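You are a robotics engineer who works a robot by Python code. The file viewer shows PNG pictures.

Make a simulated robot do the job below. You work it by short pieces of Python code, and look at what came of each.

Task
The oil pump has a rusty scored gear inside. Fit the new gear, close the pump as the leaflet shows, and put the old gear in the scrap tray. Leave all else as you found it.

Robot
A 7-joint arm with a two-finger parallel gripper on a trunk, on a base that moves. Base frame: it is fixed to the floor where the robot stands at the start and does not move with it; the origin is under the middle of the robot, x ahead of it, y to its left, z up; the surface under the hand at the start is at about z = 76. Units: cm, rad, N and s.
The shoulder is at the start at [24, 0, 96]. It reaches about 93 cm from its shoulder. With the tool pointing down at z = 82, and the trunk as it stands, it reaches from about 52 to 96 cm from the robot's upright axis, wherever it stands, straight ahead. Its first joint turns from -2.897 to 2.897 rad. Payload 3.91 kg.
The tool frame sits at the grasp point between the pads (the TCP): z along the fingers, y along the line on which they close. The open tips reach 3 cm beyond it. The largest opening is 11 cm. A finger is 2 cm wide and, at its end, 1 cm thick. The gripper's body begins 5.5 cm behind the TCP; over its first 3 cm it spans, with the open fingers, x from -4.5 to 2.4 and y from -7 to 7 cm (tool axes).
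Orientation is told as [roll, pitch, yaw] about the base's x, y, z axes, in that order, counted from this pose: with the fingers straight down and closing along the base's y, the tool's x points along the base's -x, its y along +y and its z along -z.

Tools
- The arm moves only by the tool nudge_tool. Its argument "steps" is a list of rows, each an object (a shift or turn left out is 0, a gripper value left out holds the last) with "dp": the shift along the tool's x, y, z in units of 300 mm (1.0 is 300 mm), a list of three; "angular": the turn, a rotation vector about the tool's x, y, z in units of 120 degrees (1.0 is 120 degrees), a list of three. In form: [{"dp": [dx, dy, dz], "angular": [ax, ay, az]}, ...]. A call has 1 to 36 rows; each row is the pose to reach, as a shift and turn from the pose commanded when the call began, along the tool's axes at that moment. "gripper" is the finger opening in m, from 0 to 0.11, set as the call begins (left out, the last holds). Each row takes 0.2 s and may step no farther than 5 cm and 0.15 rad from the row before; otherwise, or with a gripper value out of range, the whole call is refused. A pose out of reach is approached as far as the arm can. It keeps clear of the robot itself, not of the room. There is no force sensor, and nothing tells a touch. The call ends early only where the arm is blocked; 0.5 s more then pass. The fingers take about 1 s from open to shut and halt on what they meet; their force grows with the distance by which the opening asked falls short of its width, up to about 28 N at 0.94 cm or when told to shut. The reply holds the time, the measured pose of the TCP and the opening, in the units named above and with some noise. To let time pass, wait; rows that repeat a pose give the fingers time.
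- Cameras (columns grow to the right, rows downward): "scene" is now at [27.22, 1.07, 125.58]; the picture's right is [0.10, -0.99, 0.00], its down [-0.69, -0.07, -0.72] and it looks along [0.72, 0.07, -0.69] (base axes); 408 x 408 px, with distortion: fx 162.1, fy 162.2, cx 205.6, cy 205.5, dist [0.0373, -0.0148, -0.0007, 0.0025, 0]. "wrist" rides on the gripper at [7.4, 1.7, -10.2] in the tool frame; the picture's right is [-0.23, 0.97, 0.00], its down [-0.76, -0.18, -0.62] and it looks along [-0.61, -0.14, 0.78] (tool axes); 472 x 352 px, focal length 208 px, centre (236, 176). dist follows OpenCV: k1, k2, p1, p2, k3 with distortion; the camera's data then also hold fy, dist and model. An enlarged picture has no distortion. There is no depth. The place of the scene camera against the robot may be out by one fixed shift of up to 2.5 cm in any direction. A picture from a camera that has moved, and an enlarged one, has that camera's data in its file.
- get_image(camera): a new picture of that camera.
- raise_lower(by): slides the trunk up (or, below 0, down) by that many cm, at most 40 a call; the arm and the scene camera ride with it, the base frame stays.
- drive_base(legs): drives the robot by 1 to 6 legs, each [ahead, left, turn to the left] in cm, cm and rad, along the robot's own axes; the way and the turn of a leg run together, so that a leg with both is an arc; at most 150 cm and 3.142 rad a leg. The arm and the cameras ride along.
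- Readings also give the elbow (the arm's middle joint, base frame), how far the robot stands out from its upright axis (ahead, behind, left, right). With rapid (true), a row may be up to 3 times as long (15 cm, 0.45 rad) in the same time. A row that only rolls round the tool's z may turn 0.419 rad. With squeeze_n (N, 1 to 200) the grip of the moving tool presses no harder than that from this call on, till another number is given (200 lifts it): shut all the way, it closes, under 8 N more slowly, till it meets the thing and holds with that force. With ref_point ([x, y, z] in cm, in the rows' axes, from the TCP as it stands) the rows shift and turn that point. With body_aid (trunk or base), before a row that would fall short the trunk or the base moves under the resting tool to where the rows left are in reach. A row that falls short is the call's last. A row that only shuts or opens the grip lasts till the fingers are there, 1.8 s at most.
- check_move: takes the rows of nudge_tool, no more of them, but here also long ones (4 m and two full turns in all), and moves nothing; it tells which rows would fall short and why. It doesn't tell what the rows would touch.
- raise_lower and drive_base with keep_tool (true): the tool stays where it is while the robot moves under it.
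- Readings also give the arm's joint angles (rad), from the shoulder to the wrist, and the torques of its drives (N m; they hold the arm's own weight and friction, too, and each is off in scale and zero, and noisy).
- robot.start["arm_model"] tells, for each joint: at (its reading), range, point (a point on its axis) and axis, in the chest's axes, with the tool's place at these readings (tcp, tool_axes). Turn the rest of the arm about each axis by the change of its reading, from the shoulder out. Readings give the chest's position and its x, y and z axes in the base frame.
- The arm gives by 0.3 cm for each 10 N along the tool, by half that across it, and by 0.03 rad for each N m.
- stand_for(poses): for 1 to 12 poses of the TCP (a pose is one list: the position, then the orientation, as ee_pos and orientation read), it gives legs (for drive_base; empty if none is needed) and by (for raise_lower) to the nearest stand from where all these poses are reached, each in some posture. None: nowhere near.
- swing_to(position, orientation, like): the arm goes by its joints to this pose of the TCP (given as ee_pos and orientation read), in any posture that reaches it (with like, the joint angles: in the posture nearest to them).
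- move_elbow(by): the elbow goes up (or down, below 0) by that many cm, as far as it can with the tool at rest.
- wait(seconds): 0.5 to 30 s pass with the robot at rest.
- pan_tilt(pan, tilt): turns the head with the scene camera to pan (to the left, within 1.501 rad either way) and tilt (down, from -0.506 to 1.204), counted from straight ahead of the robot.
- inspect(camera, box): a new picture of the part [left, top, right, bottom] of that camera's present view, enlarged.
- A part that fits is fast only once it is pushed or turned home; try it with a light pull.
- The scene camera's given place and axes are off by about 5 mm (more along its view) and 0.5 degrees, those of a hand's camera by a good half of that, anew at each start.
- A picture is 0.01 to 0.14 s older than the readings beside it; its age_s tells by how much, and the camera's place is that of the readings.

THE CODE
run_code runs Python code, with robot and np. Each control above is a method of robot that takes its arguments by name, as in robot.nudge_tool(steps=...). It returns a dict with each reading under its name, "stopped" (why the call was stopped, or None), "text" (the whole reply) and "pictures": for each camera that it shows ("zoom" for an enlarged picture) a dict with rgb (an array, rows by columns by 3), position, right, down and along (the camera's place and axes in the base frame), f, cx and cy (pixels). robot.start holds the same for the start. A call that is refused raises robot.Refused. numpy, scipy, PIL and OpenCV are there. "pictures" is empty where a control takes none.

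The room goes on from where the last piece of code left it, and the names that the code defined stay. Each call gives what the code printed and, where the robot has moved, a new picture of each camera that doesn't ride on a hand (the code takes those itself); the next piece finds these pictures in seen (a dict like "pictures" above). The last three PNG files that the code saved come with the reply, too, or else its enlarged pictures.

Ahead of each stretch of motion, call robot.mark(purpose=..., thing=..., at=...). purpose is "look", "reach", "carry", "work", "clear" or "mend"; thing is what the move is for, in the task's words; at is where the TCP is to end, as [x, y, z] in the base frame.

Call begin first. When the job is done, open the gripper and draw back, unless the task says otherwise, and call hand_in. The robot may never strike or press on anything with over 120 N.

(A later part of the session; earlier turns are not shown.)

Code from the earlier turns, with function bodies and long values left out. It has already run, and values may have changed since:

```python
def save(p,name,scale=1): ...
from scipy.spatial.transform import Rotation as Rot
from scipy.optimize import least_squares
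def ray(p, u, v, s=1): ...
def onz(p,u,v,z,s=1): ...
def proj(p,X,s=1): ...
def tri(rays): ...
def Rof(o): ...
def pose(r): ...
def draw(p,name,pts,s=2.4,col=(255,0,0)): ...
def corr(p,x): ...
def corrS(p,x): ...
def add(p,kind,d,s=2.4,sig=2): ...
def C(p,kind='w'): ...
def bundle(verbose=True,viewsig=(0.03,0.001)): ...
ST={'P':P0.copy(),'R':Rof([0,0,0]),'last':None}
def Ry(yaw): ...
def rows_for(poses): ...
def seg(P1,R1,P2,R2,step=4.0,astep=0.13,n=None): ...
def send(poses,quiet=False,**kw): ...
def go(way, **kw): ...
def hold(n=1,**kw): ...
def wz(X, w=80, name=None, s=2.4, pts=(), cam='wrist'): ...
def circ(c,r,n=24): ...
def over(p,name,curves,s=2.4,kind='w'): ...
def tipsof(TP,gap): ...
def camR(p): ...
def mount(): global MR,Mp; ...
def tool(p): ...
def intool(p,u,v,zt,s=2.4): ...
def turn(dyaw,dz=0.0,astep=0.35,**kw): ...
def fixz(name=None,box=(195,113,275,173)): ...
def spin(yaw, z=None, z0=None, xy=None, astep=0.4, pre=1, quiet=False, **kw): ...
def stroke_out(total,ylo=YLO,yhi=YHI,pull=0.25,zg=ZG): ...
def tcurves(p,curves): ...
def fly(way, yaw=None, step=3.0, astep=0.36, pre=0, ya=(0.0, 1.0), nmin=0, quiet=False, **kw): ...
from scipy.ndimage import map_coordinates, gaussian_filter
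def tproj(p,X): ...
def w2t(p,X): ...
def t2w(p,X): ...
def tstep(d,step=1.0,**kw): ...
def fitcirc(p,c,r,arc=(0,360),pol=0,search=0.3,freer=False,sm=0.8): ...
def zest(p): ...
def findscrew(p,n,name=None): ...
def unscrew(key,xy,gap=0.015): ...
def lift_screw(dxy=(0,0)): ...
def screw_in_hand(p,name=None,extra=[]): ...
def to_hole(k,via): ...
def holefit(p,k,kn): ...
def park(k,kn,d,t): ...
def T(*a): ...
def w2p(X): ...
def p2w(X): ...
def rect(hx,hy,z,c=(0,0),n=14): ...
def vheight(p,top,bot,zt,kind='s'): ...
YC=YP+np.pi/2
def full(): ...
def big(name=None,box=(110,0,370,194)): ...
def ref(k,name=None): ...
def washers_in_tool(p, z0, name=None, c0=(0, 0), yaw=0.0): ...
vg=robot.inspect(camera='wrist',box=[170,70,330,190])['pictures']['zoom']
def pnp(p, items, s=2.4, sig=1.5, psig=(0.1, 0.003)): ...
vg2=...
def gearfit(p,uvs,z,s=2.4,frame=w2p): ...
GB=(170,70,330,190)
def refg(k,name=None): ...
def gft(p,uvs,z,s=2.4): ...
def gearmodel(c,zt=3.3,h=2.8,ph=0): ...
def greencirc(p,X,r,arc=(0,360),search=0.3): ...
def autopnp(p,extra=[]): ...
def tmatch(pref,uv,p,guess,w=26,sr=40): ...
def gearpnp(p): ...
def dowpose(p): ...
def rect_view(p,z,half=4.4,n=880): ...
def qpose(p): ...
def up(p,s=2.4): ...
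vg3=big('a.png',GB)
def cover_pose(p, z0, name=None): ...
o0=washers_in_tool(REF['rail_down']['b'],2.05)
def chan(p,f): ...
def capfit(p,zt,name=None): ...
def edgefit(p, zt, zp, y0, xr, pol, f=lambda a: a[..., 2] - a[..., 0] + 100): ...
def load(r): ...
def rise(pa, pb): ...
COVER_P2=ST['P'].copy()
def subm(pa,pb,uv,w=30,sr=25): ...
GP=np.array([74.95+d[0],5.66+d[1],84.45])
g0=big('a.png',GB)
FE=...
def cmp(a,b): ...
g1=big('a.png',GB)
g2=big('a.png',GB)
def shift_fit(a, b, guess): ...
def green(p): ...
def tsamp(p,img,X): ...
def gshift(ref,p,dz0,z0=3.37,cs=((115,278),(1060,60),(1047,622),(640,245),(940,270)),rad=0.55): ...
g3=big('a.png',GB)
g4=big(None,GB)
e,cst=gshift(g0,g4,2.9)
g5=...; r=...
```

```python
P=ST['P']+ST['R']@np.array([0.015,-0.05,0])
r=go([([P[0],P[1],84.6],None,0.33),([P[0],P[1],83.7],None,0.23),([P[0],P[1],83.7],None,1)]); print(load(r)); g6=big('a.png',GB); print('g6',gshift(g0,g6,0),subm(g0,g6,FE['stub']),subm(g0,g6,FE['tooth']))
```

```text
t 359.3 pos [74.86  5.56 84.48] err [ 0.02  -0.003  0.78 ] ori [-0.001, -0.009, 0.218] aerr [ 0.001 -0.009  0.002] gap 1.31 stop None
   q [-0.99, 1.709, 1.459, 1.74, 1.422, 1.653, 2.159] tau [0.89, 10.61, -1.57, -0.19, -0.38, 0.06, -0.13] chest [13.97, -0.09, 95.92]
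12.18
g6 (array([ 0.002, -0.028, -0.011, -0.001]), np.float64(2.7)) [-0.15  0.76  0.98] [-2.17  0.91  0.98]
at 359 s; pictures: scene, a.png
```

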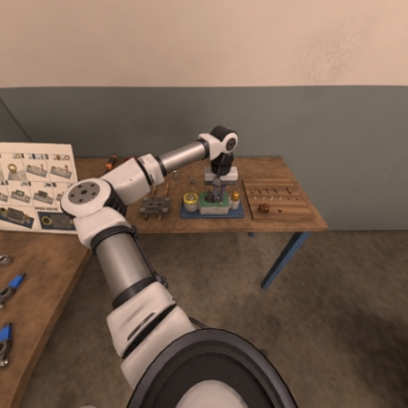

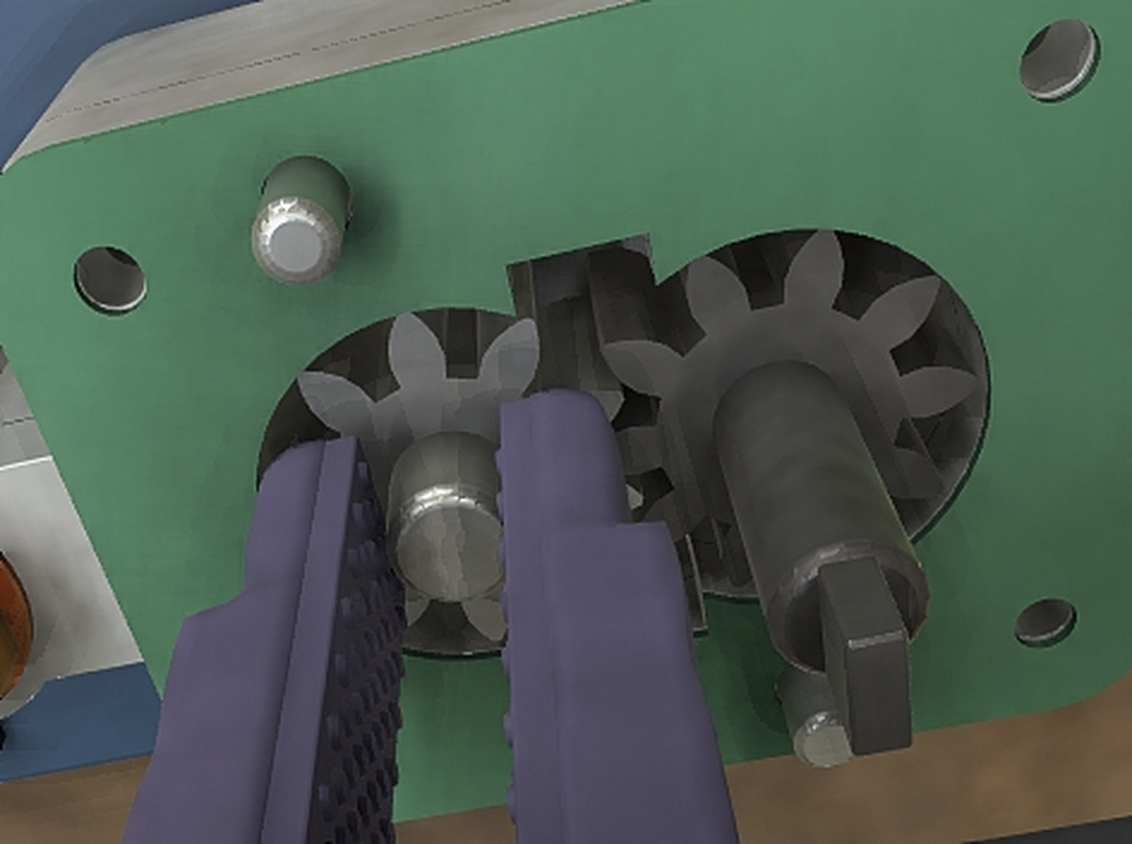

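```python
P=ST['P'].copy()
r=go([([P[0],P[1],84.4],None,0.35),([P[0],P[1],84.58],None,0.09)]); print(load(r)); g7=big('a.png',GB); print('g7',gshift(g0,g7,0),subm(g0,g7,FE['stub']),subm(g0,g7,FE['tooth']))
```

```text
t 360.4 pos [74.86  5.56 84.59] err [ 0.02  -0.003  0.01 ] ori [0.003, -0.001, 0.219] aerr [ 0.003 -0.     0.003] gap 1.31 stop None
   q [-0.986, 1.714, 1.457, 1.735, 1.414, 1.662, 2.159] tau [1.93, 17.64, -9.91, -1.09, -0.04, -0.44, -0.1] chest [13.98, 0.03, 95.92]
27.55
g7 (array([-0.018, -0.01 ,  0.103, -0.001]), np.float64(1.2)) [-0.16  0.16  0.98] [-2.29  1.86  0.97]
at 360 s; pictures: scene, a.png
```

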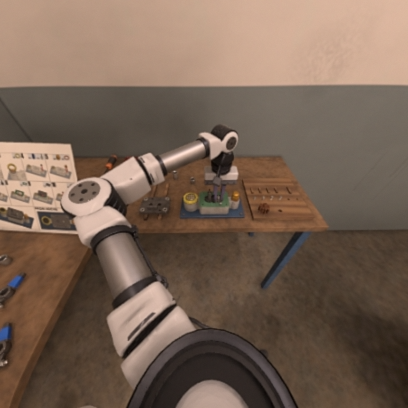

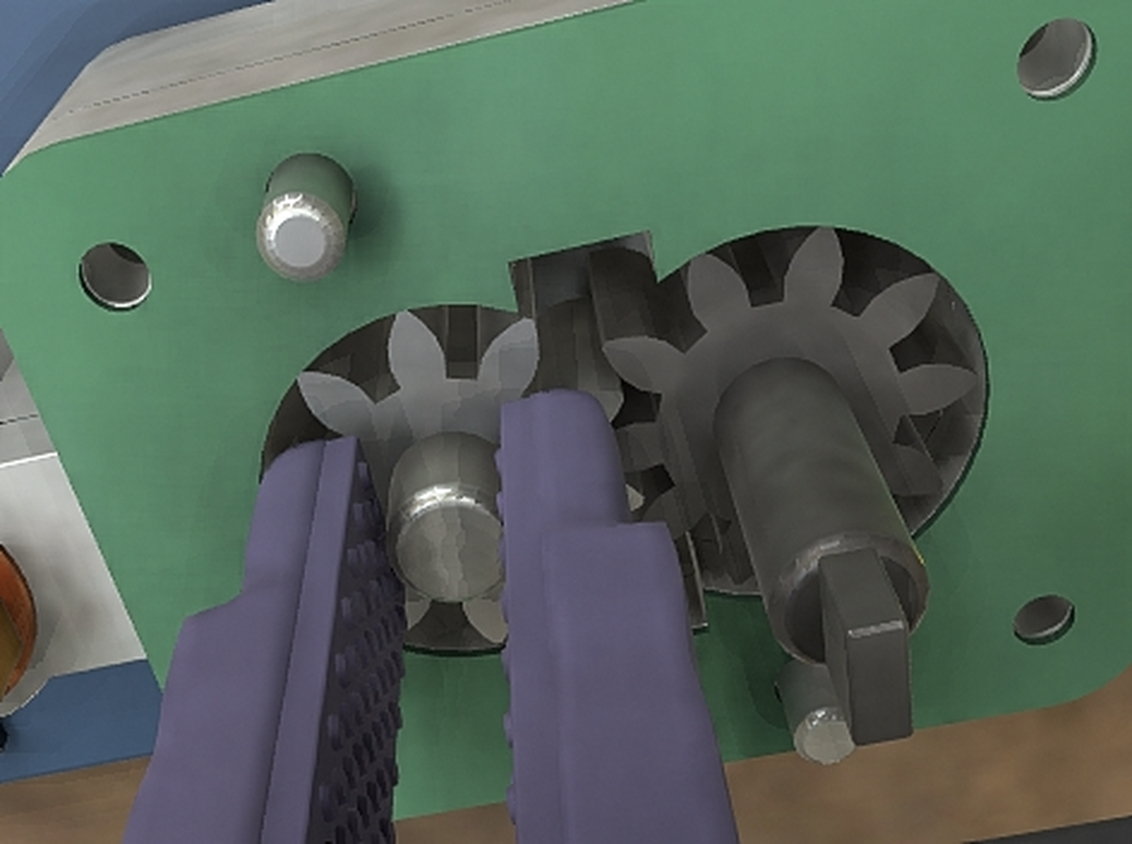

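```python
IT={'t_left':(335,395),'t_mid':(418,350),'t_right':(515,355),'t_bot':(480,618),'stub':(450,520)}
for n,g in dict(g1=g1,g2=g2,g3=g3,g4=g4,g5=g5,g6=g6,g7=g7).items():
    print(n,{k:tuple(subm(g0,g,uv,w=20,sr=10)) for k,uv in IT.items()}.__repr__().replace('np.float64',''))
def gray(p): return gaussian_filter(np.log(np.asarray(p['rgb'],float).mean(2)+25),0.8)
def drive_rel(ref,p,e):
    # drive gear's top face against the housing: shift and turn
    A,B=gray(ref),gray(p); cD=intool(ref,790,420,3.45)
    gx=np.arange(-0.45,0.45,0.03); G=np.array([(i,j,0) for i in gx for j in gx])
    out=[]
    for uv in ((720,290),(818,275),(905,305),(940,390)):
        X=intool(ref,*uv,3.45)+G; a,_=tsamp(ref,A,X); a=(a-a.mean())/a.std()
        def res(x):
            c,s_=np.cos(e[3]),np.sin(e[3]); Y=np.c_[c*X[:,0]-s_*X[:,1]+e[0]+x[0],s_*X[:,0]+c*X[:,1]+e[1]+x[1],X[:,2]+e[2]]
            b,_=tsamp(p,B,Y); return a-(b-b.mean())/b.std()
        out.append(np.round(least_squares(res,[0.001,0.001],x_scale=0.1).x,3))
    return out
for n,g,dz in [('g1',g1,0),('g2',g2,4.3),('g3',g3,3.05),('g4',g4,2.86),('g5',g5,1.4),('g6',g6,0),('g7',g7,0.1)]:
    e,_=gshift(g0,g,dz); print(n,e,drive_rel(g0,g,e))
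for k in ['vg','vg2','vh','vn','vh2','vh3','vn1','vn2','vn3','vn4','vn5','vp','vq','vn6','vn7','vn8','vp2','vq2','vg3']:
    v=globals()[k]; P_,R_=tool(v); print(k,np.round(P_,2),round(v['f']),round(v['cx']),round(v['cy']),round(Rot.from_matrix(R_@Ry(0).T).as_rotvec()[2],3))
print(g0['f'],g0['cx'],g0['cy'])
```

```text
g1 {'t_left': ((0.03), (-0.04), (0.99)), 't_mid': ((0.08), (-0.11), (0.96)), 't_right': ((-0.24), (-0.2), (0.98)), 't_bot': ((0.25), (-0.34), (0.98)), 'stub': ((0.04), (0.07), (1.0))}
g2 {'t_left': ((-0.33), (0.18), (0.83)), 't_mid': ((-1.84), (-2.23), (0.84)), 't_right': ((-1.11), (-0.31), (0.74)), 't_bot': ((3.28), (2.02), (0.6)), 'stub': ((0.11), (0.35), (0.99))}
g3 {'t_left': ((-0.49), (0.21), (0.88)), 't_mid': ((-1.88), (-2.12), (0.87)), 't_right': ((-1.08), (-0.28), (0.8)), 't_bot': ((-7.1), (10.0), (0.07)), 'stub': ((0.07), (0.28), (0.99))}
g4 {'t_left': ((-0.44), (0.21), (0.89)), 't_mid': ((-1.88), (-2.13), (0.87)), 't_right': ((-0.97), (-0.16), (0.78)), 't_bot': ((0.1), (0.44), (0.12)), 'stub': ((0.08), (0.32), (0.99))}
g5 {'t_left': ((-0.55), (-0.12), (0.91)), 't_mid': ((-1.93), (-2.05), (0.9)), 't_right': ((-0.98), (-0.2), (0.8)), 't_bot': ((0.74), (0.1), (0.92)), 'stub': ((0.08), (0.37), (0.99))}
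g6 {'t_left': ((-1.07), (2.08), (0.94)), 't_mid': ((-1.93), (0.87), (0.95)), 't_right': ((-1.49), (-1.42), (0.93)), 't_bot': ((1.03), (-0.88), (0.97)), 'stub': ((-0.16), (0.61), (0.99))}
g7 {'t_left': ((-2.34), (2.26), (0.94)), 't_mid': ((-2.64), (0.63), (0.95)), 't_right': ((-1.93), (-0.94), (0.94)), 't_bot': ((2.04), (0.57), (0.96)), 'stub': ((-0.2), (0.13), (0.99))}
g1 [ 0.043 -0.003  0.012 -0.   ] [array([0.003, 0.   ]), array([ 0.003, -0.002]), array([ 0.002, -0.001]), array([0.001, 0.001])]
g2 [ 0.117  0.082  4.259 -0.   ] [array([ 0.009, -0.003]), array([0.008, 0.003]), array([-0.001,  0.001]), array([-0.002,  0.004])]
g3 [ 0.16   0.069  3.051 -0.   ] [array([ 0.01 , -0.005]), array([0.005, 0.002]), array([-0.001,  0.003]), array([-0.003,  0.003])]
g4 [ 0.061 -0.045  2.859  0.   ] [array([ 0.01 , -0.004]), array([0.005, 0.001]), array([-0.   ,  0.001]), array([-0.001,  0.005])]
g5 [ 0.038 -0.068  1.384 -0.   ] [array([ 0.003, -0.005]), array([0.   , 0.002]), array([-0.007,  0.005]), array([-0.009,  0.004])]
g6 [ 0.002 -0.028 -0.011 -0.001] [array([-0.006,  0.001]), array([-0.01 ,  0.009]), array([-0.017,  0.012]), array([-0.018,  0.005])]
g7 [-0.018 -0.01   0.103 -0.001] [array([-0.004,  0.001]), array([-0.01 ,  0.009]), array([-0.019,  0.009]), array([-0.025,  0.003])]
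vg [74.99  5.46 86.15] 610 195 311 0.216
vg2 [74.98  5.45 86.41] 610 195 311 0.216
vh [ 75.46 -12.53  90.91] 409 208 267 0.219
vn [ 76.91 -19.09  85.45] 610 195 311 0.518
vh2 [ 75.31 -12.44  85.37] 327 214 214 0.218
vh3 [ 75.38 -12.42  83.95] 327 214 214 0.219
vn1 [74.95  5.75 89.53] 610 195 311 0.221
vn2 [75.09  5.68 87.63] 610 195 311 0.192
vn3 [75.08  5.51 86.81] 610 195 311 0.194
vn4 [75.11  5.62 85.1 ] 610 195 311 0.193
vn5 [75.07  5.63 84.5 ] 610 195 311 0.192
vp [75.04  5.65 84.49] 610 195 311 0.191
vq [75.    5.53 84.61] 610 195 311 0.193
vn6 [75.13  5.67 87.84] 610 195 311 0.193
vn7 [74.93  5.69 87.47] 610 195 311 0.164
vn8 [74.98  5.73 84.93] 610 195 311 0.163
vp2 [75.06  5.62 84.52] 610 195 311 0.163
vq2 [74.99  5.71 84.75] 610 195 311 0.165
vg3 [74.87  5.69 86.53] 610 195 311 0.215
610.1 194.9 310.9
at 360 s; pictures: none, as the robot has not moved
```

```python
def gshift2(ref,p):
    P0,R0=tool(ref); P1,R1=tool(p); Rr=R1.T@R0; t=R1.T@(P0-P1); yaw=np.arctan2(Rr[1,0],Rr[0,0])
    A,B=green(ref),green(p); gx=np.arange(-0.55,0.55,0.03); G=np.array([(i,j,0) for i in gx for j in gx])
    X=np.vstack([intool(ref,u,v,3.37)+G for u,v in ((115,278),(1060,60),(1047,622),(640,245),(940,270))]); a,oka=tsamp(ref,A,X)
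    def res(x):
        c,s_=np.cos(x[3]),np.sin(x[3]); Y=np.c_[c*X[:,0]-s_*X[:,1]+x[0],s_*X[:,0]+c*X[:,1]+x[1],X[:,2]+x[2]]
        b,ok=tsamp(p,B,Y); return (a-b)*(ok&oka)
    best=min((least_squares(res,[t[0]+ox,t[1]+oy,t[2],yaw],x_scale=[0.1,0.1,0.1,0.02]) for ox in(-0.1,0.1) for oy in (-0.1,0.1)),key=lambda s:s.cost)
    return best.x,best.cost
for k in ['vg','vg2','vn1','vn2','vn3','vn4','vn5','vp','vq','vn6','vn7','vn8','vp2','vq2','vg3']:
    v=globals()[k]; e,c=gshift2(g0,v); print(k,np.round(e,3),round(c,1),drive_rel(g0,v,e))
save(vg,'a.png',2.4); save(vg2,'b.png',2.4); save(vg3,'c.png',2.4)
```

```text
vg [ 0.081  0.111  1.67  -0.006] 1.8 [array([ 0.003, -0.013]), array([ 0.002, -0.004]), array([-0.009,  0.004]), array([-0.015, -0.003])]
vg2 [ 0.081  0.111  1.67  -0.006] 1.8 [array([ 0.003, -0.013]), array([ 0.002, -0.004]), array([-0.009,  0.004]), array([-0.015, -0.003])]
vn1 [ 0.115 -0.136  4.948 -0.002] 3.5 [array([ 0.004, -0.021]), array([ 0.002, -0.001]), array([-0.016,  0.011]), array([-0.023,  0.009])]
vn2 [ 0.154 -0.051  3.092 -0.032] 4.7 [array([ 0.006, -0.031]), array([ 0.012, -0.015]), array([-0.004, -0.006]), array([-0.012, -0.007])]
vn3 [ 0.086 -0.044  2.35  -0.03 ] 3.9 [array([ 0.012, -0.008]), array([ 0.014, -0.004]), array([ 0.006, -0.004]), array([0.008, 0.001])]
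vn4 [ 0.121 -0.058  0.577 -0.031] 6.0 [array([ 0.007, -0.005]), array([ 0.008, -0.002]), array([0.002, 0.   ]), array([0.003, 0.007])]
vn5 [ 0.08  -0.04   0.055 -0.032] 4.4 [array([ 0.001, -0.002]), array([0.004, 0.001]), array([-0.   ,  0.002]), array([0.   , 0.011])]
vp [ 0.043 -0.054  0.021 -0.032] 5.9 [array([ 0.003, -0.002]), array([0.004, 0.001]), array([0.002, 0.001]), array([0.   , 0.011])]
vq [ 0.101 -0.039  0.187 -0.032] 7.6 [array([ 0.005, -0.002]), array([ 0.007, -0.001]), array([0.002, 0.001]), array([0.001, 0.006])]
vn6 [ 0.067 -0.071  3.296 -0.031] 3.6 [array([ 0.013, -0.01 ]), array([ 0.011, -0.003]), array([ 0.003, -0.003]), array([0.007, 0.004])]
vn7 [ 0.077 -0.048  2.894 -0.06 ] 2.6 [array([0.003, 0.002]), array([0.002, 0.011]), array([-0.005,  0.008]), array([0.001, 0.018])]
vn8 [ 0.089 -0.08   0.49  -0.06 ] 1.6 [array([-0.004, -0.007]), array([-0.007,  0.005]), array([-0.022,  0.015]), array([-0.028,  0.009])]
vp2 [ 0.085 -0.045  0.008 -0.061] 2.4 [array([-0.008, -0.004]), array([-0.012,  0.008]), array([-0.022,  0.017]), array([-0.027,  0.009])]
vq2 [ 0.093 -0.048  0.215 -0.06 ] 1.6 [array([-0.005, -0.006]), array([-0.006,  0.004]), array([-0.022,  0.013]), array([-0.029,  0.007])]
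vg3 [ 0.028 -0.124  1.94  -0.007] 2.0 [array([ 0.002, -0.013]), array([-0.005,  0.003]), array([-0.022,  0.013]), array([-0.028,  0.004])]
at 360 s; pictures: a.png, b.png, c.png
```

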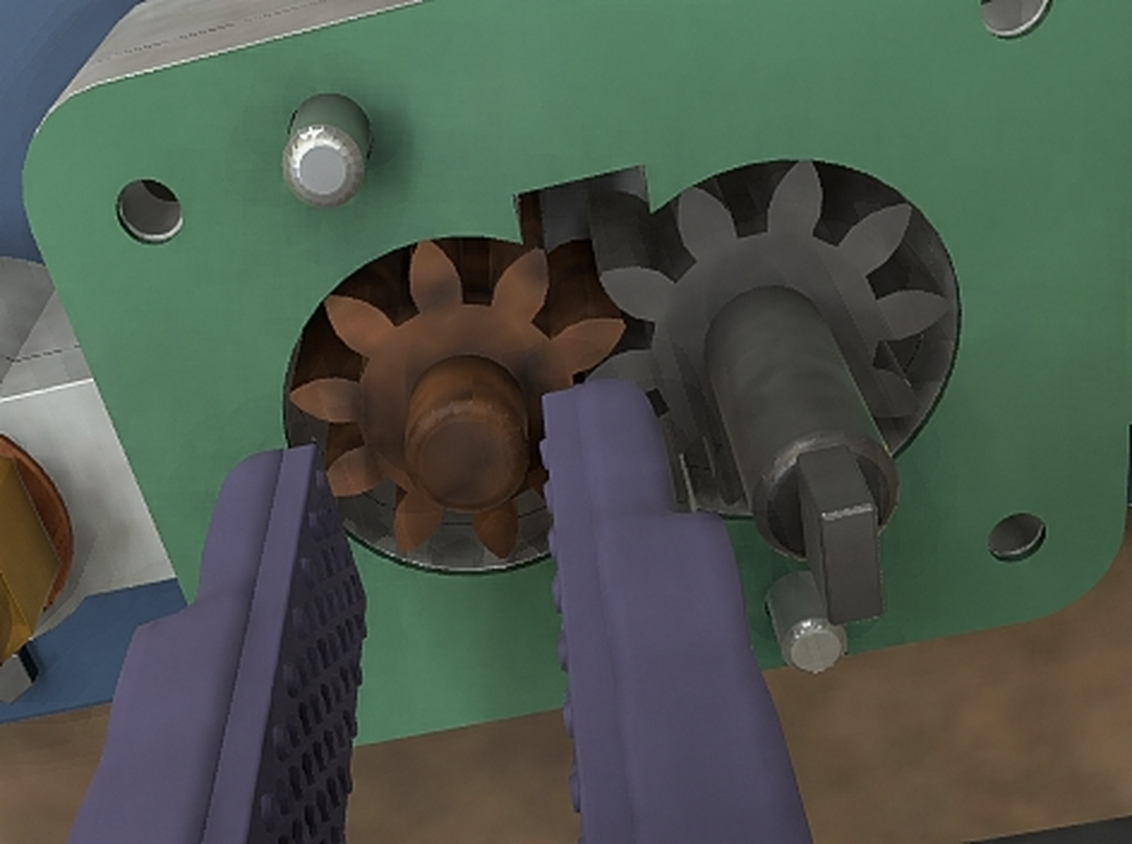

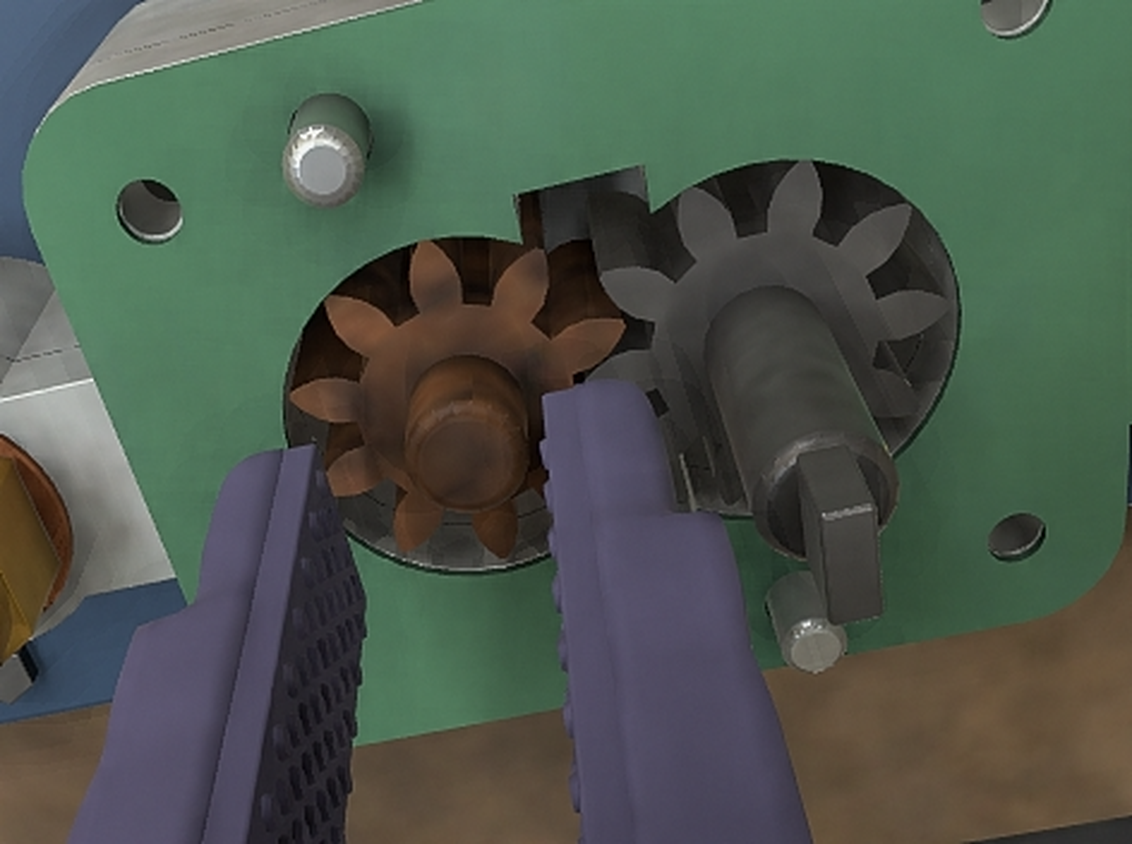

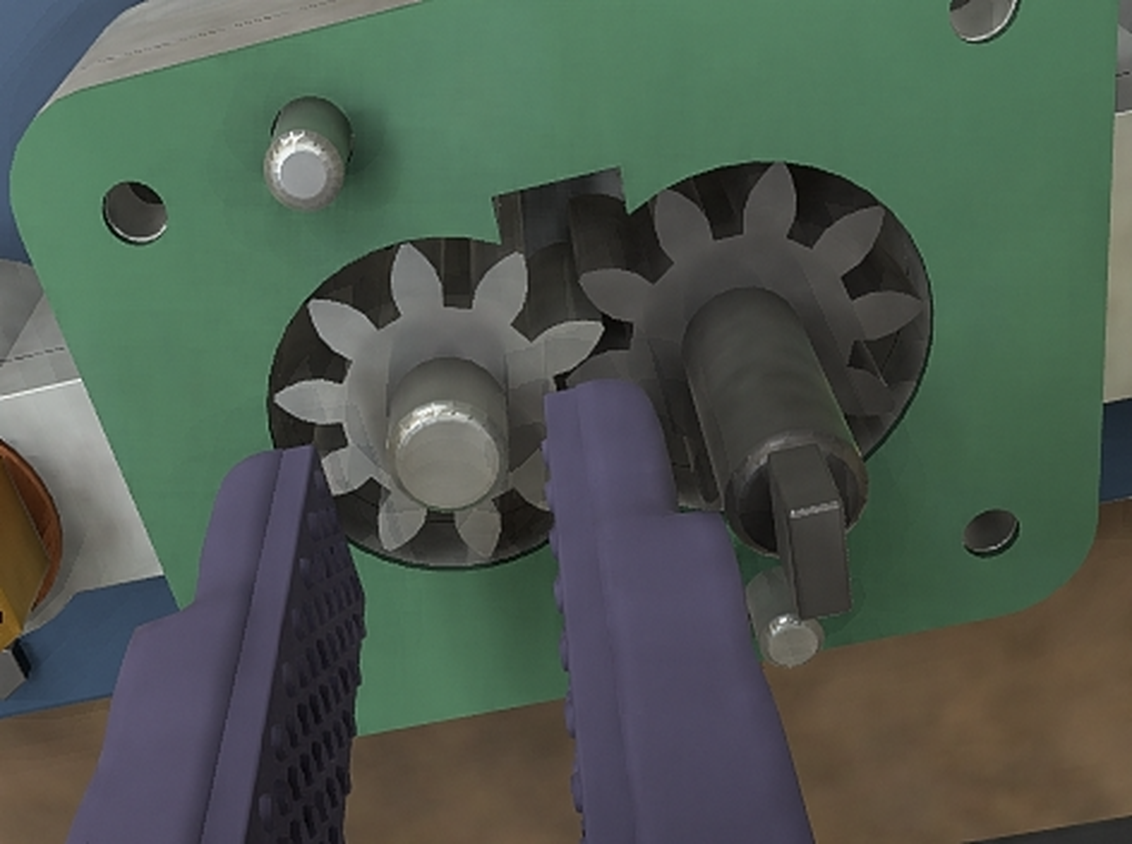

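```python
P=ST['P'].copy()
r=go([([P[0],P[1],88.0],None,0.9),([P[0],P[1],87.45],None,0.55)]); g8=big('a.png',GB); e,cst=gshift(g0,g8,3.0); print('g8',e,cst,subm(g0,g8,FE['tooth']))
P=ST['P']+ST['R']@np.array([0.8*(e[0]-0.01),0.8*(e[1]+0.01),0])
if np.hypot(e[0]-0.01,e[1]+0.01)>0.1:
    r=go([([P[0],P[1],87.35],None,0.3)]); g8=big('a.png',GB); e,cst=gshift(g0,g8,2.9); print('g8',e,cst)
    P=ST['P']+ST['R']@np.array([0.7*(e[0]-0.01),0.7*(e[1]+0.01),0])
if np.hypot(e[0]-0.01,e[1]+0.01)<0.11:
    r=go([([P[0],P[1],87.3],None,0.25),([P[0],P[1],86.8],None,0.25),([P[0],P[1],85.9],None,0.45)]); print(load(r)); g9=big('b.png',GB); e,cst=gshift(g0,g9,1.45); print('g9',e,subm(g0,g9,FE['stub']))
    if abs(e[2]-1.42)<0.2 and load(r)>24.5:
        P=ST['P']+ST['R']@np.array([0.7*e[0],0.7*(e[1]+0.01),0])
        r=go([([P[0],P[1],84.6],None,0.33),([P[0],P[1],83.5],None,0.28),([P[0],P[1],83.5],None,1)]); print(load(r)); g10=big('c.png',GB); print('g10',gshift(g0,g10,0),subm(g0,g10,FE['stub']),subm(g0,g10,FE['tooth']))
```

```text
t 361.7 pos [74.72  5.56 87.58] err [-0.12  -0.003  0.13 ] ori [0.002, -0.003, 0.219] aerr [ 0.003 -0.002  0.003] gap 1.31 stop None
   q [-0.983, 1.751, 1.415, 1.716, 1.372, 1.696, 2.166] tau [0.56, 16.67, -9.77, -2.1, 0.25, -0.22, -0.07] chest [13.99, 0.02, 95.93]
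g8 [-0.105  0.004  3.03  -0.001] 2.0 [-2.59  0.91  0.94]
t 362.3 pos [74.93  5.52 87.42] err [ 0.003 -0.073  0.07 ] ori [0.002, -0.003, 0.219] aerr [ 0.003 -0.002  0.003] gap 1.31 stop None
   q [-0.981, 1.749, 1.419, 1.71, 1.375, 1.695, 2.169] tau [0.43, 16.63, -9.56, -2.83, 0.15, -0.11, -0.12] chest [13.98, 0.02, 95.93]
g8 [ 0.059  0.023  2.89  -0.001] 1.9
t 363.7 pos [74.9   5.55 85.96] err [ 0.011 -0.058  0.06 ] ori [0.002, -0.003, 0.219] aerr [ 0.003 -0.002  0.003] gap 1.31 stop None
   q [-0.983, 1.73, 1.438, 1.723, 1.395, 1.676, 2.164] tau [0.4, 16.95, -10.16, -1.71, 0.15, -0.15, -0.08] chest [13.98, 0.02, 95.93]
27.11
g9 [ 0.062 -0.016  1.434  0.   ] [-0.25  0.07  0.98]
t 365.7 pos [74.69  5.56 84.32] err [-0.157 -0.035  0.82 ] ori [0.002, -0.009, 0.214] aerr [ 0.004 -0.008 -0.002] gap 1.32 stop None
   q [-0.988, 1.707, 1.463, 1.74, 1.424, 1.651, 2.162] tau [0.48, 10.49, -1.06, -0.62, -0.08, -0.32, -0.09] chest [13.88, -0.01, 95.93]
11.55
g10 (array([ 0.021, -0.041, -0.16 , -0.003]), np.float64(2.7)) [-0.93  8.16  0.96] [-5.25  8.5   0.95]
at 366 s; pictures: scene, a.png, b.png, c.png
```

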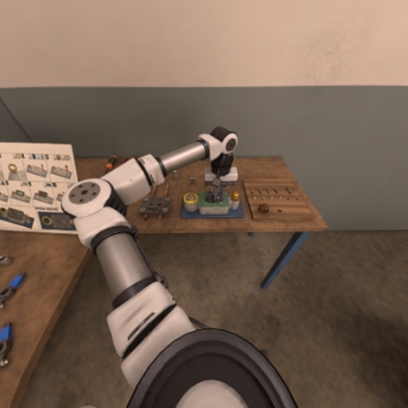

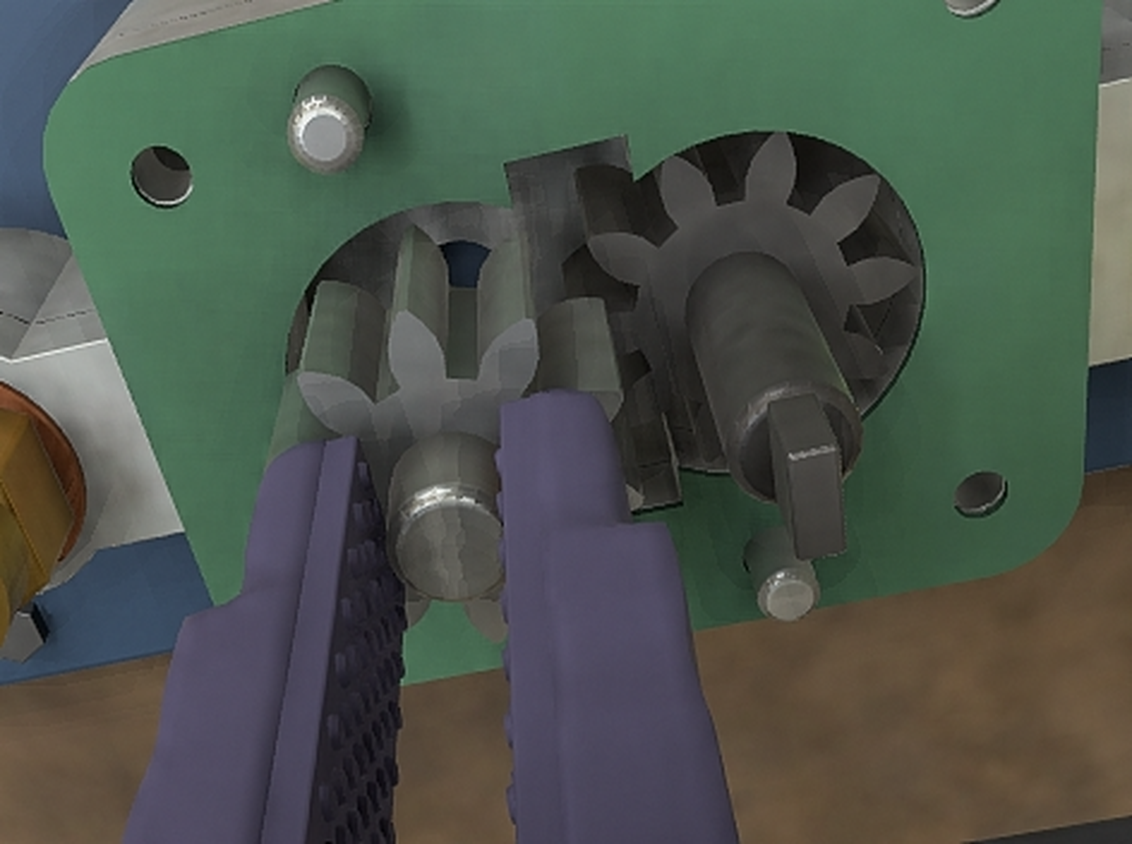

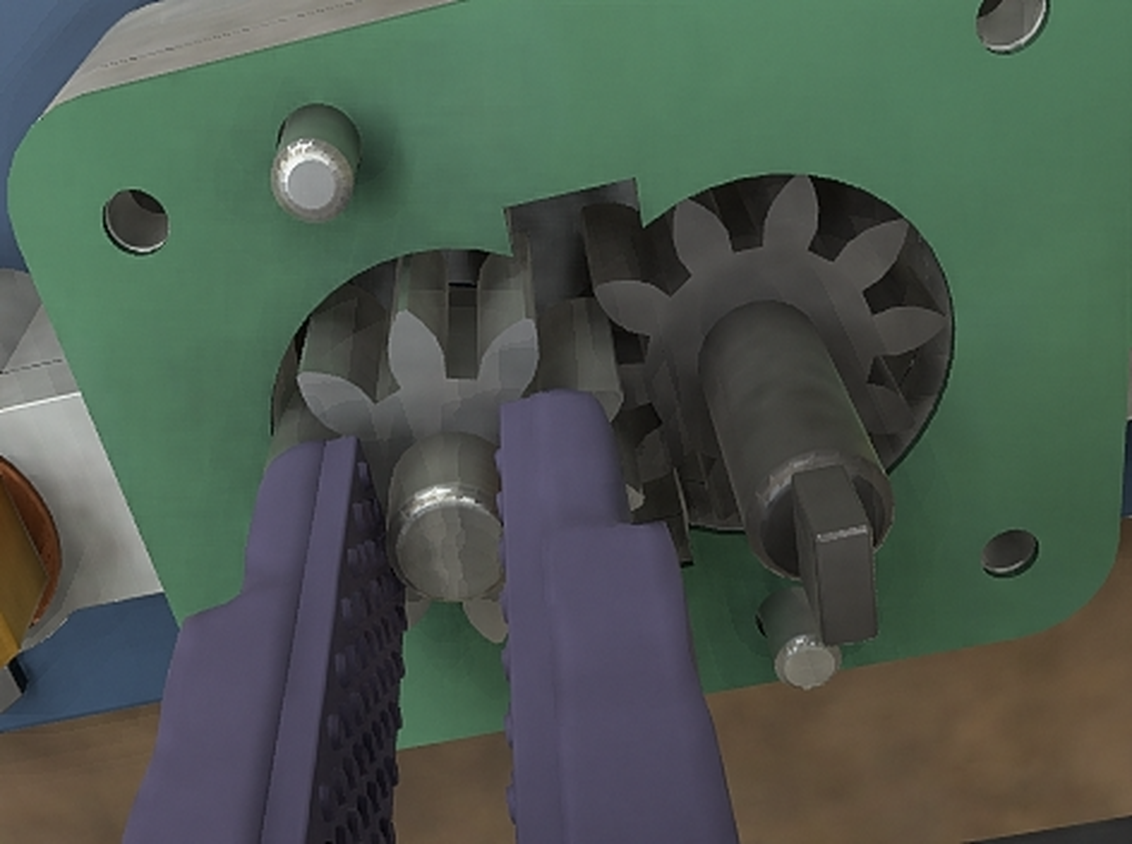

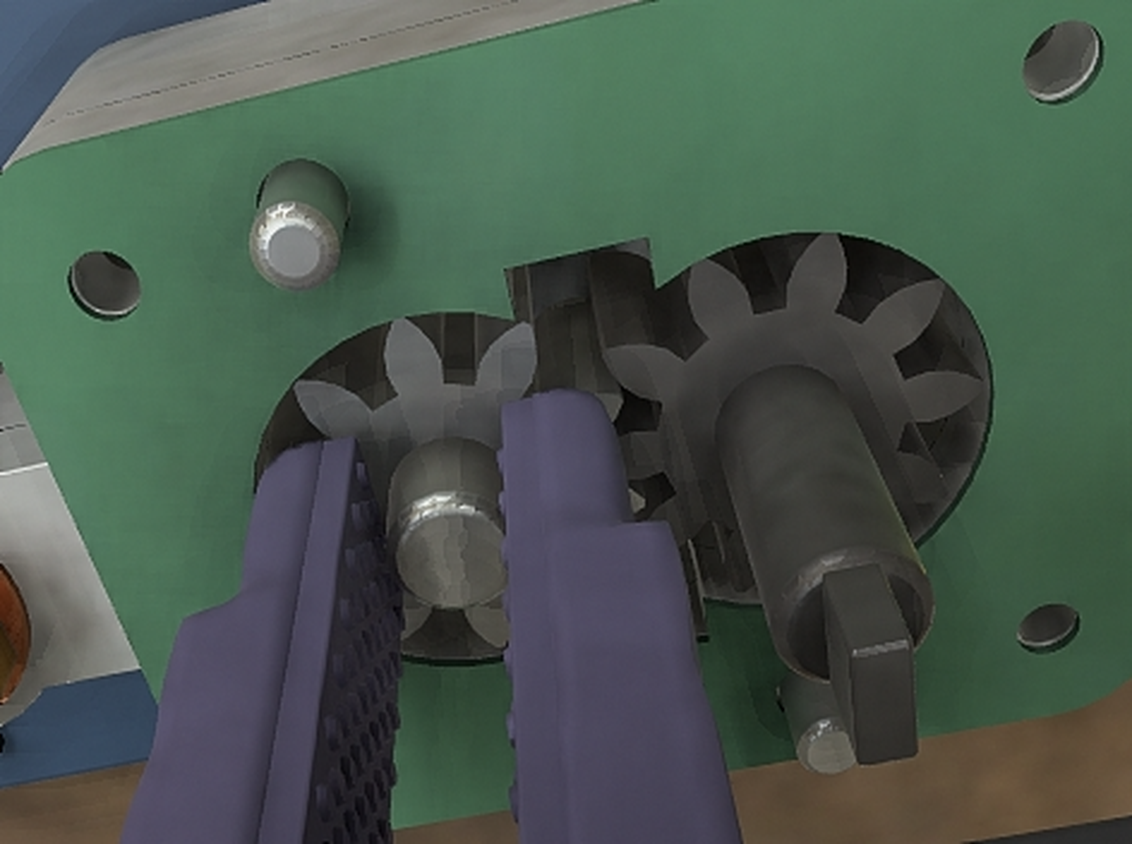

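```python
def patch(ref,p,e,uv,z,rad=0.3):
    A,B=gray(ref),gray(p); gx=np.arange(-rad,rad,0.02); G=np.array([(i,j,0) for i in gx for j in gx if i*i+j*j<rad*rad])
    X=intool(ref,*uv,z)+G; a,_=tsamp(ref,A,X); a=(a-a.mean())/a.std()
    def res(x):
        c,s_=np.cos(e[3]),np.sin(e[3]); Y=np.c_[c*X[:,0]-s_*X[:,1]+e[0]+x[0],s_*X[:,0]+c*X[:,1]+e[1]+x[1],X[:,2]+e[2]]
        b,_=tsamp(p,B,Y); return a-(b-b.mean())/b.std()
    return least_squares(res,[0.001,0.001],x_scale=0.1).x
FF={'dowN':((298,240),2.3,0.42),'dowF':((826,742),2.3,0.3),'d1':((720,290),3.45,0.45),'d2':((818,275),3.45,0.45),'d3':((905,305),3.45,0.45),'d4':((940,390),3.45,0.45),'tang':((877,635),-1.3,0.3)}
print('      ',list(FF))
for k in ['vg','vn1','vn2','vn3','vn4','vn5','vq','vn6','vn7','vn8','vp2','vq2','vg3','g1','g2','g3','g4','g5','g6','g7','g8','g9','g10']:
    v=globals()[k]; e,c=gshift2(g0,v); print('%4s %.1f'%(k,e[2]),' '.join('(%4d %4d)'%tuple(np.round(1000*patch(g0,v,e,*f))) for f in FF.values()))
```

```text
['dowN', 'dowF', 'd1', 'd2', 'd3', 'd4', 'tang']
  vg 1.7 (   0   26) ( -43   11) (   0  -12) ( -15   -7) ( -11    0) ( -15    2) ( -20   -4)
 vn1 4.9 (  -6   37) ( -44    1) ( -10  -18) ( -34   -7) ( -22    3) ( -22   17) ( -45   13)
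 vn2 3.1 (  19   50) ( -38   19) (  -5  -28) ( -22  -20) (  -9  -13) ( -11   -3) (  61   43)
 vn3 2.3 (  40   68) ( -33   52) (  10   -9) (  -2   -7) (   5   -6) (   9    9) (  89   75)
 vn4 0.6 (  40   67) (  18   70) (   3   -4) (  -5   -4) (   2    0) (   3   13) (  89   66)
 vn5 0.1 (  34   60) ( -35   47) (  -3    0) (  -9   -1) (   0    2) (   1   19) (  60   65)
  vq 0.2 (  41   70) (  -8   68) (   1   -1) (  -7   -2) (   2    1) (   1   12) (  99   82)
 vn6 3.3 (  34   63) ( -22   36) (  10   -9) (  -6   -5) (   2   -5) (   9   14) (  73   61)
 vn7 2.9 (  16   49) (  13   38) (   2    2) ( -10    9) (  -5    8) (   2   31) ( -10   42)
 vn8 0.5 ( -21   29) ( -58  -22) (  -9   -6) ( -35    2) ( -24   13) ( -29   17) ( -26   34)
 vp2 0.0 ( -29   27) ( -83  -44) ( -11   -3) ( -35    5) ( -24   15) ( -27   18) ( -58   37)
 vq2 0.2 ( -20   32) ( -89  -26) ( -10   -5) ( -33    2) ( -24   11) ( -29   16) ( -23   34)
 vg3 1.9 ( -24   18) ( -18   10) (  -3  -12) ( -33   -2) ( -25    9) ( -28   11) ( -45    2)
  g1 0.0 (   5    4) ( -10   19) (   2    1) (   2   -1) (   0   -1) (  -1    1) (  17    7)
  g2 4.3 (   5    6) (  -2    7) (  10   -5) (   2    1) (  -3   -1) (  -2    5) ( -13   -2)
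  g3 3.1 (   5    6) (  17   15) (   8   -3) (   1    2) (  -2    3) (  -3   10) ( -13   -5)
  g4 2.9 (   4    2) (   2    2) (   8   -3) (   0    0) (  -1    0) (   0    8) ( -11   -4)
  g5 1.4 (  -6    5) ( -28    8) (  -1   -4) ( -11    1) (  -9    5) ( -10   10) ( -16    6)
  g6 -0.0 ( -30   -2) ( -17   -7) (  -9    1) ( -19    7) ( -19   12) ( -20    7) ( -56    5)
  g7 0.1 ( -16   11) ( -26    5) (  -5    1) ( -20    6) ( -19    8) ( -23    3) ( -18   18)
  g8 2.9 ( -18    9) (   5   20) (   3   -1) ( -23    8) ( -24   12) ( -26   13) ( -33    2)
  g9 1.4 ( -26   30) (   4   40) (   1   17) ( -25   25) ( -27   26) ( -28   26) ( -30   27)
 g10 -0.2 ( -39   18) ( -30   19) (  -6   18) ( -26   26) ( -27   25) ( -23   24) ( -56   24)
at 366 s; pictures: none, as the robot has not moved
```

```python
P=ST['P'].copy()
robot.mark(purpose='clear',thing='new gear',at=[P[0],P[1],86.1])
r=go([([P[0],P[1],84.15],None,0.35)],quiet=True)
r=send([(ST['P'].copy(),ST['R'])]+[(np.array([P[0],P[1],h]),ST['R']) for h in (85.0,86.1)],gripper=0.022)
g11=big('a.png',GB); e,c=gshift2(g0,g11); print(e,c)
e2,c=gshift2(g0,vg)
def stubz(v,e):
    # the idler's teeth against the gasket, as seen from the same place
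    return [np.round(patch(g0,v,e,uv,3.45,0.45),3) for uv in ((335,395),(418,350),(515,355))]
print('new',stubz(g11,e)); print('old',stubz(vg,e2))
s=wz(p2w([0,0,82]),40,'b.png',cam='scene')
robot.mark(purpose='reach',thing='pump cover',at=list(COVER_P2+[0,0,0.25]))
r=fly([[P[0],P[1],90.0],p2w([0,3,92]),p2w([0,17,90.8]),COVER_P2+[0,0,7.5]],YC,ya=(0.2,0.95)) if False else None
```

```text
t 367.7 pos [74.84  5.49 86.05] err [-0.007 -0.105 -0.05 ] ori [0.001, 0.002, 0.215] aerr [ 0.001  0.002 -0.001] gap 2.22 stop None
   q [-0.984, 1.733, 1.436, 1.724, 1.391, 1.677, 2.166] tau [-0.15, 16.32, -8.76, -2.22, 0.07, -0.09, -0.11] chest [14.02, -0.03, 95.93]
[-0.045  0.004  1.594 -0.002] 1.9734341208485695
new [array([-0.04 , -0.013]), array([-0.012, -0.008]), array([-0.003, -0.   ])]
old [array([0.01 , 0.045]), array([-0.007,  0.061]), array([-0.027,  0.045])]
at 368 s; pictures: scene, a.png, b.png
```

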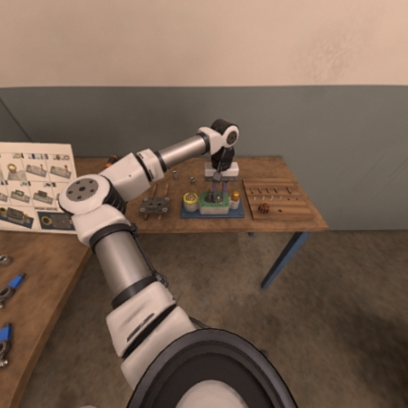

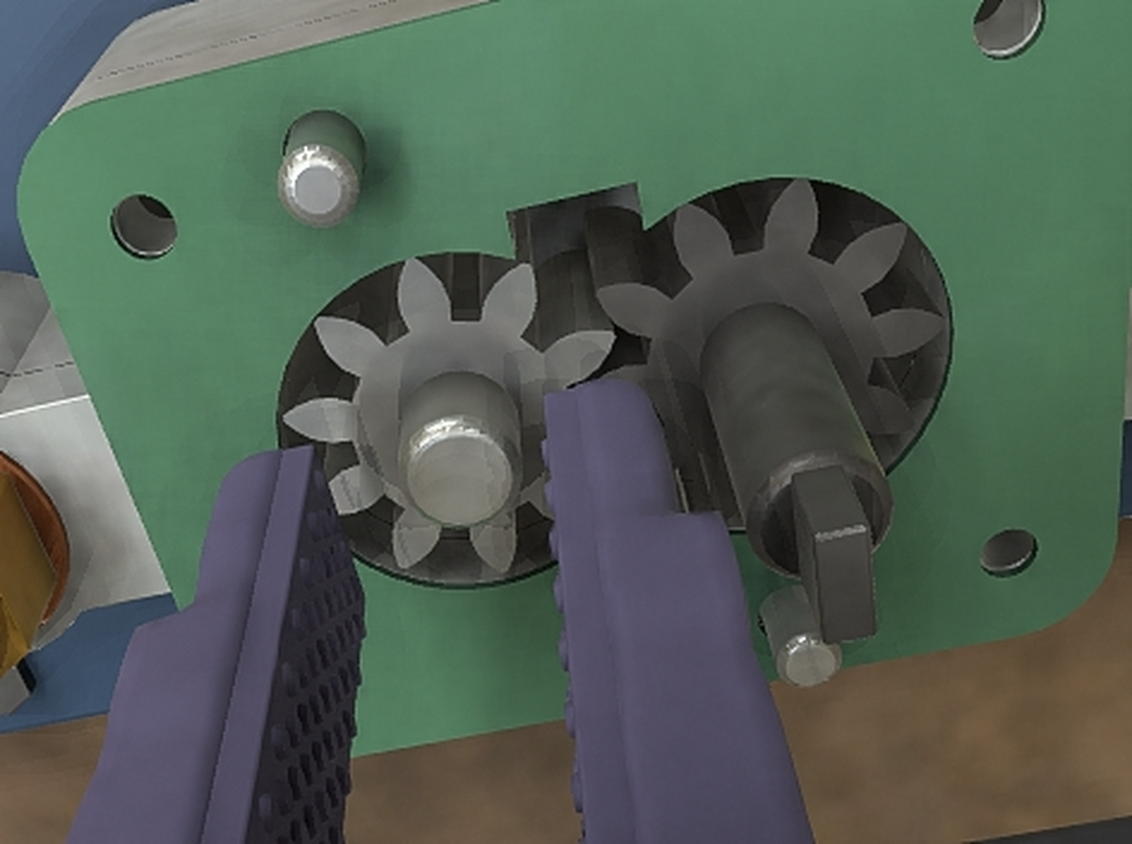

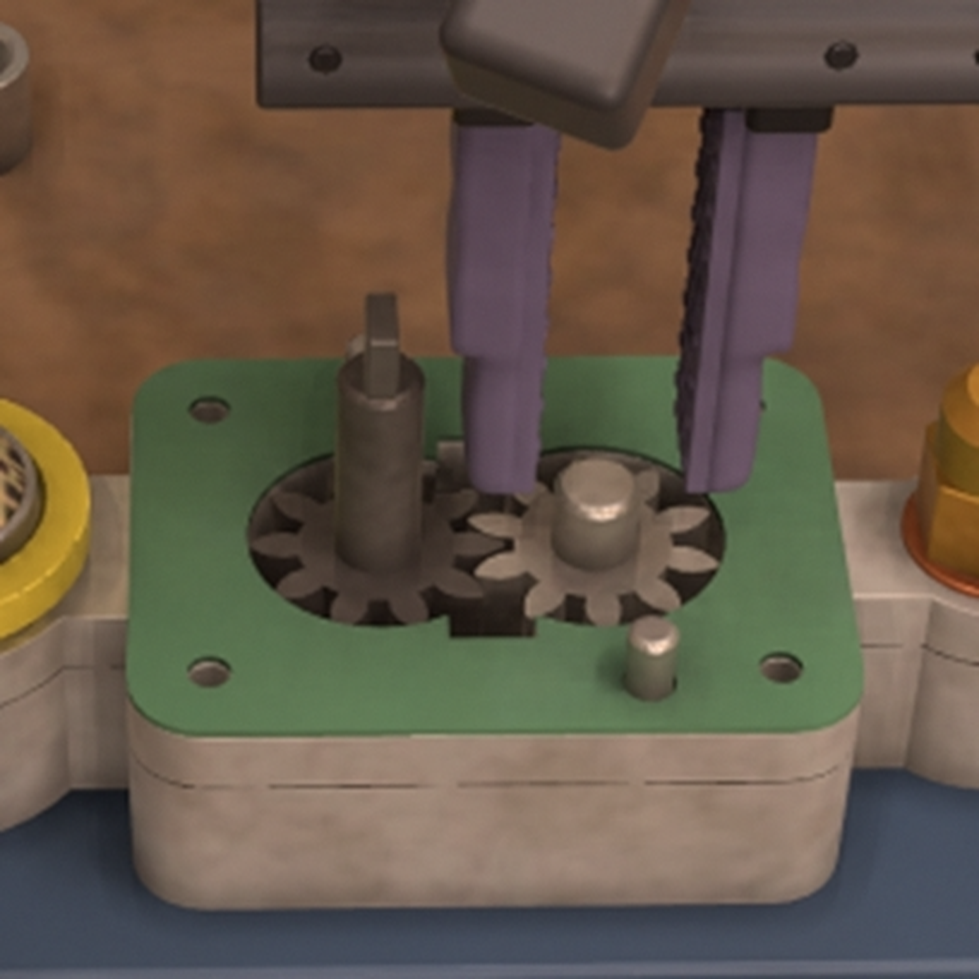

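```python
P=ST['P'].copy()
r=go([([P[0],P[1],89.8],None,1.9)],quiet=True)
CG=np.array([69.55,30.6,80.5])
r=fly([p2w([0,3,92]),p2w([0,18,89.5]),CG+[0,0,4.5],CG+[0,0,1.6]],YC,ya=(0.1,0.75),gripper=0.102)
vz=big(box=(130,20,330,220)); o=washers_in_tool(vz,zest(vz)-80.36+2.05,'a.png'); print(o)
print({k:np.round(o[k]-o0[k],3) for k in o})
```

```text
t 372.4 pos [69.54 30.53 82.19] err [-0.01 -0.07  0.09] ori [-0.001, 0.0, 1.787] aerr [ 0.    -0.001  0.   ] gap 10.2 stop None
   q [-1.4, 1.733, 1.557, 1.602, 1.408, 1.578, 1.15] tau [-0.11, 17.26, -8.53, -1.79, 0.24, -0.25, -0.13] chest [14.02, -0.03, 95.93]
{'NR': array([4.284, 3.068, 3.824]), 'FR': array([ 4.292, -3.236,  3.824]), 'NL': array([-4.768,  3.036,  3.824]), 'FL': array([-4.86 , -3.252,  3.824])}
{'NR': array([-0.168, -0.032,  1.774]), 'FR': array([-0.148, -0.092,  1.774]), 'NL': array([-0.272, -0.06 ,  1.774]), 'FL': array([-0.268, -0.12 ,  1.774])}
at 372 s; pictures: scene, a.png
```

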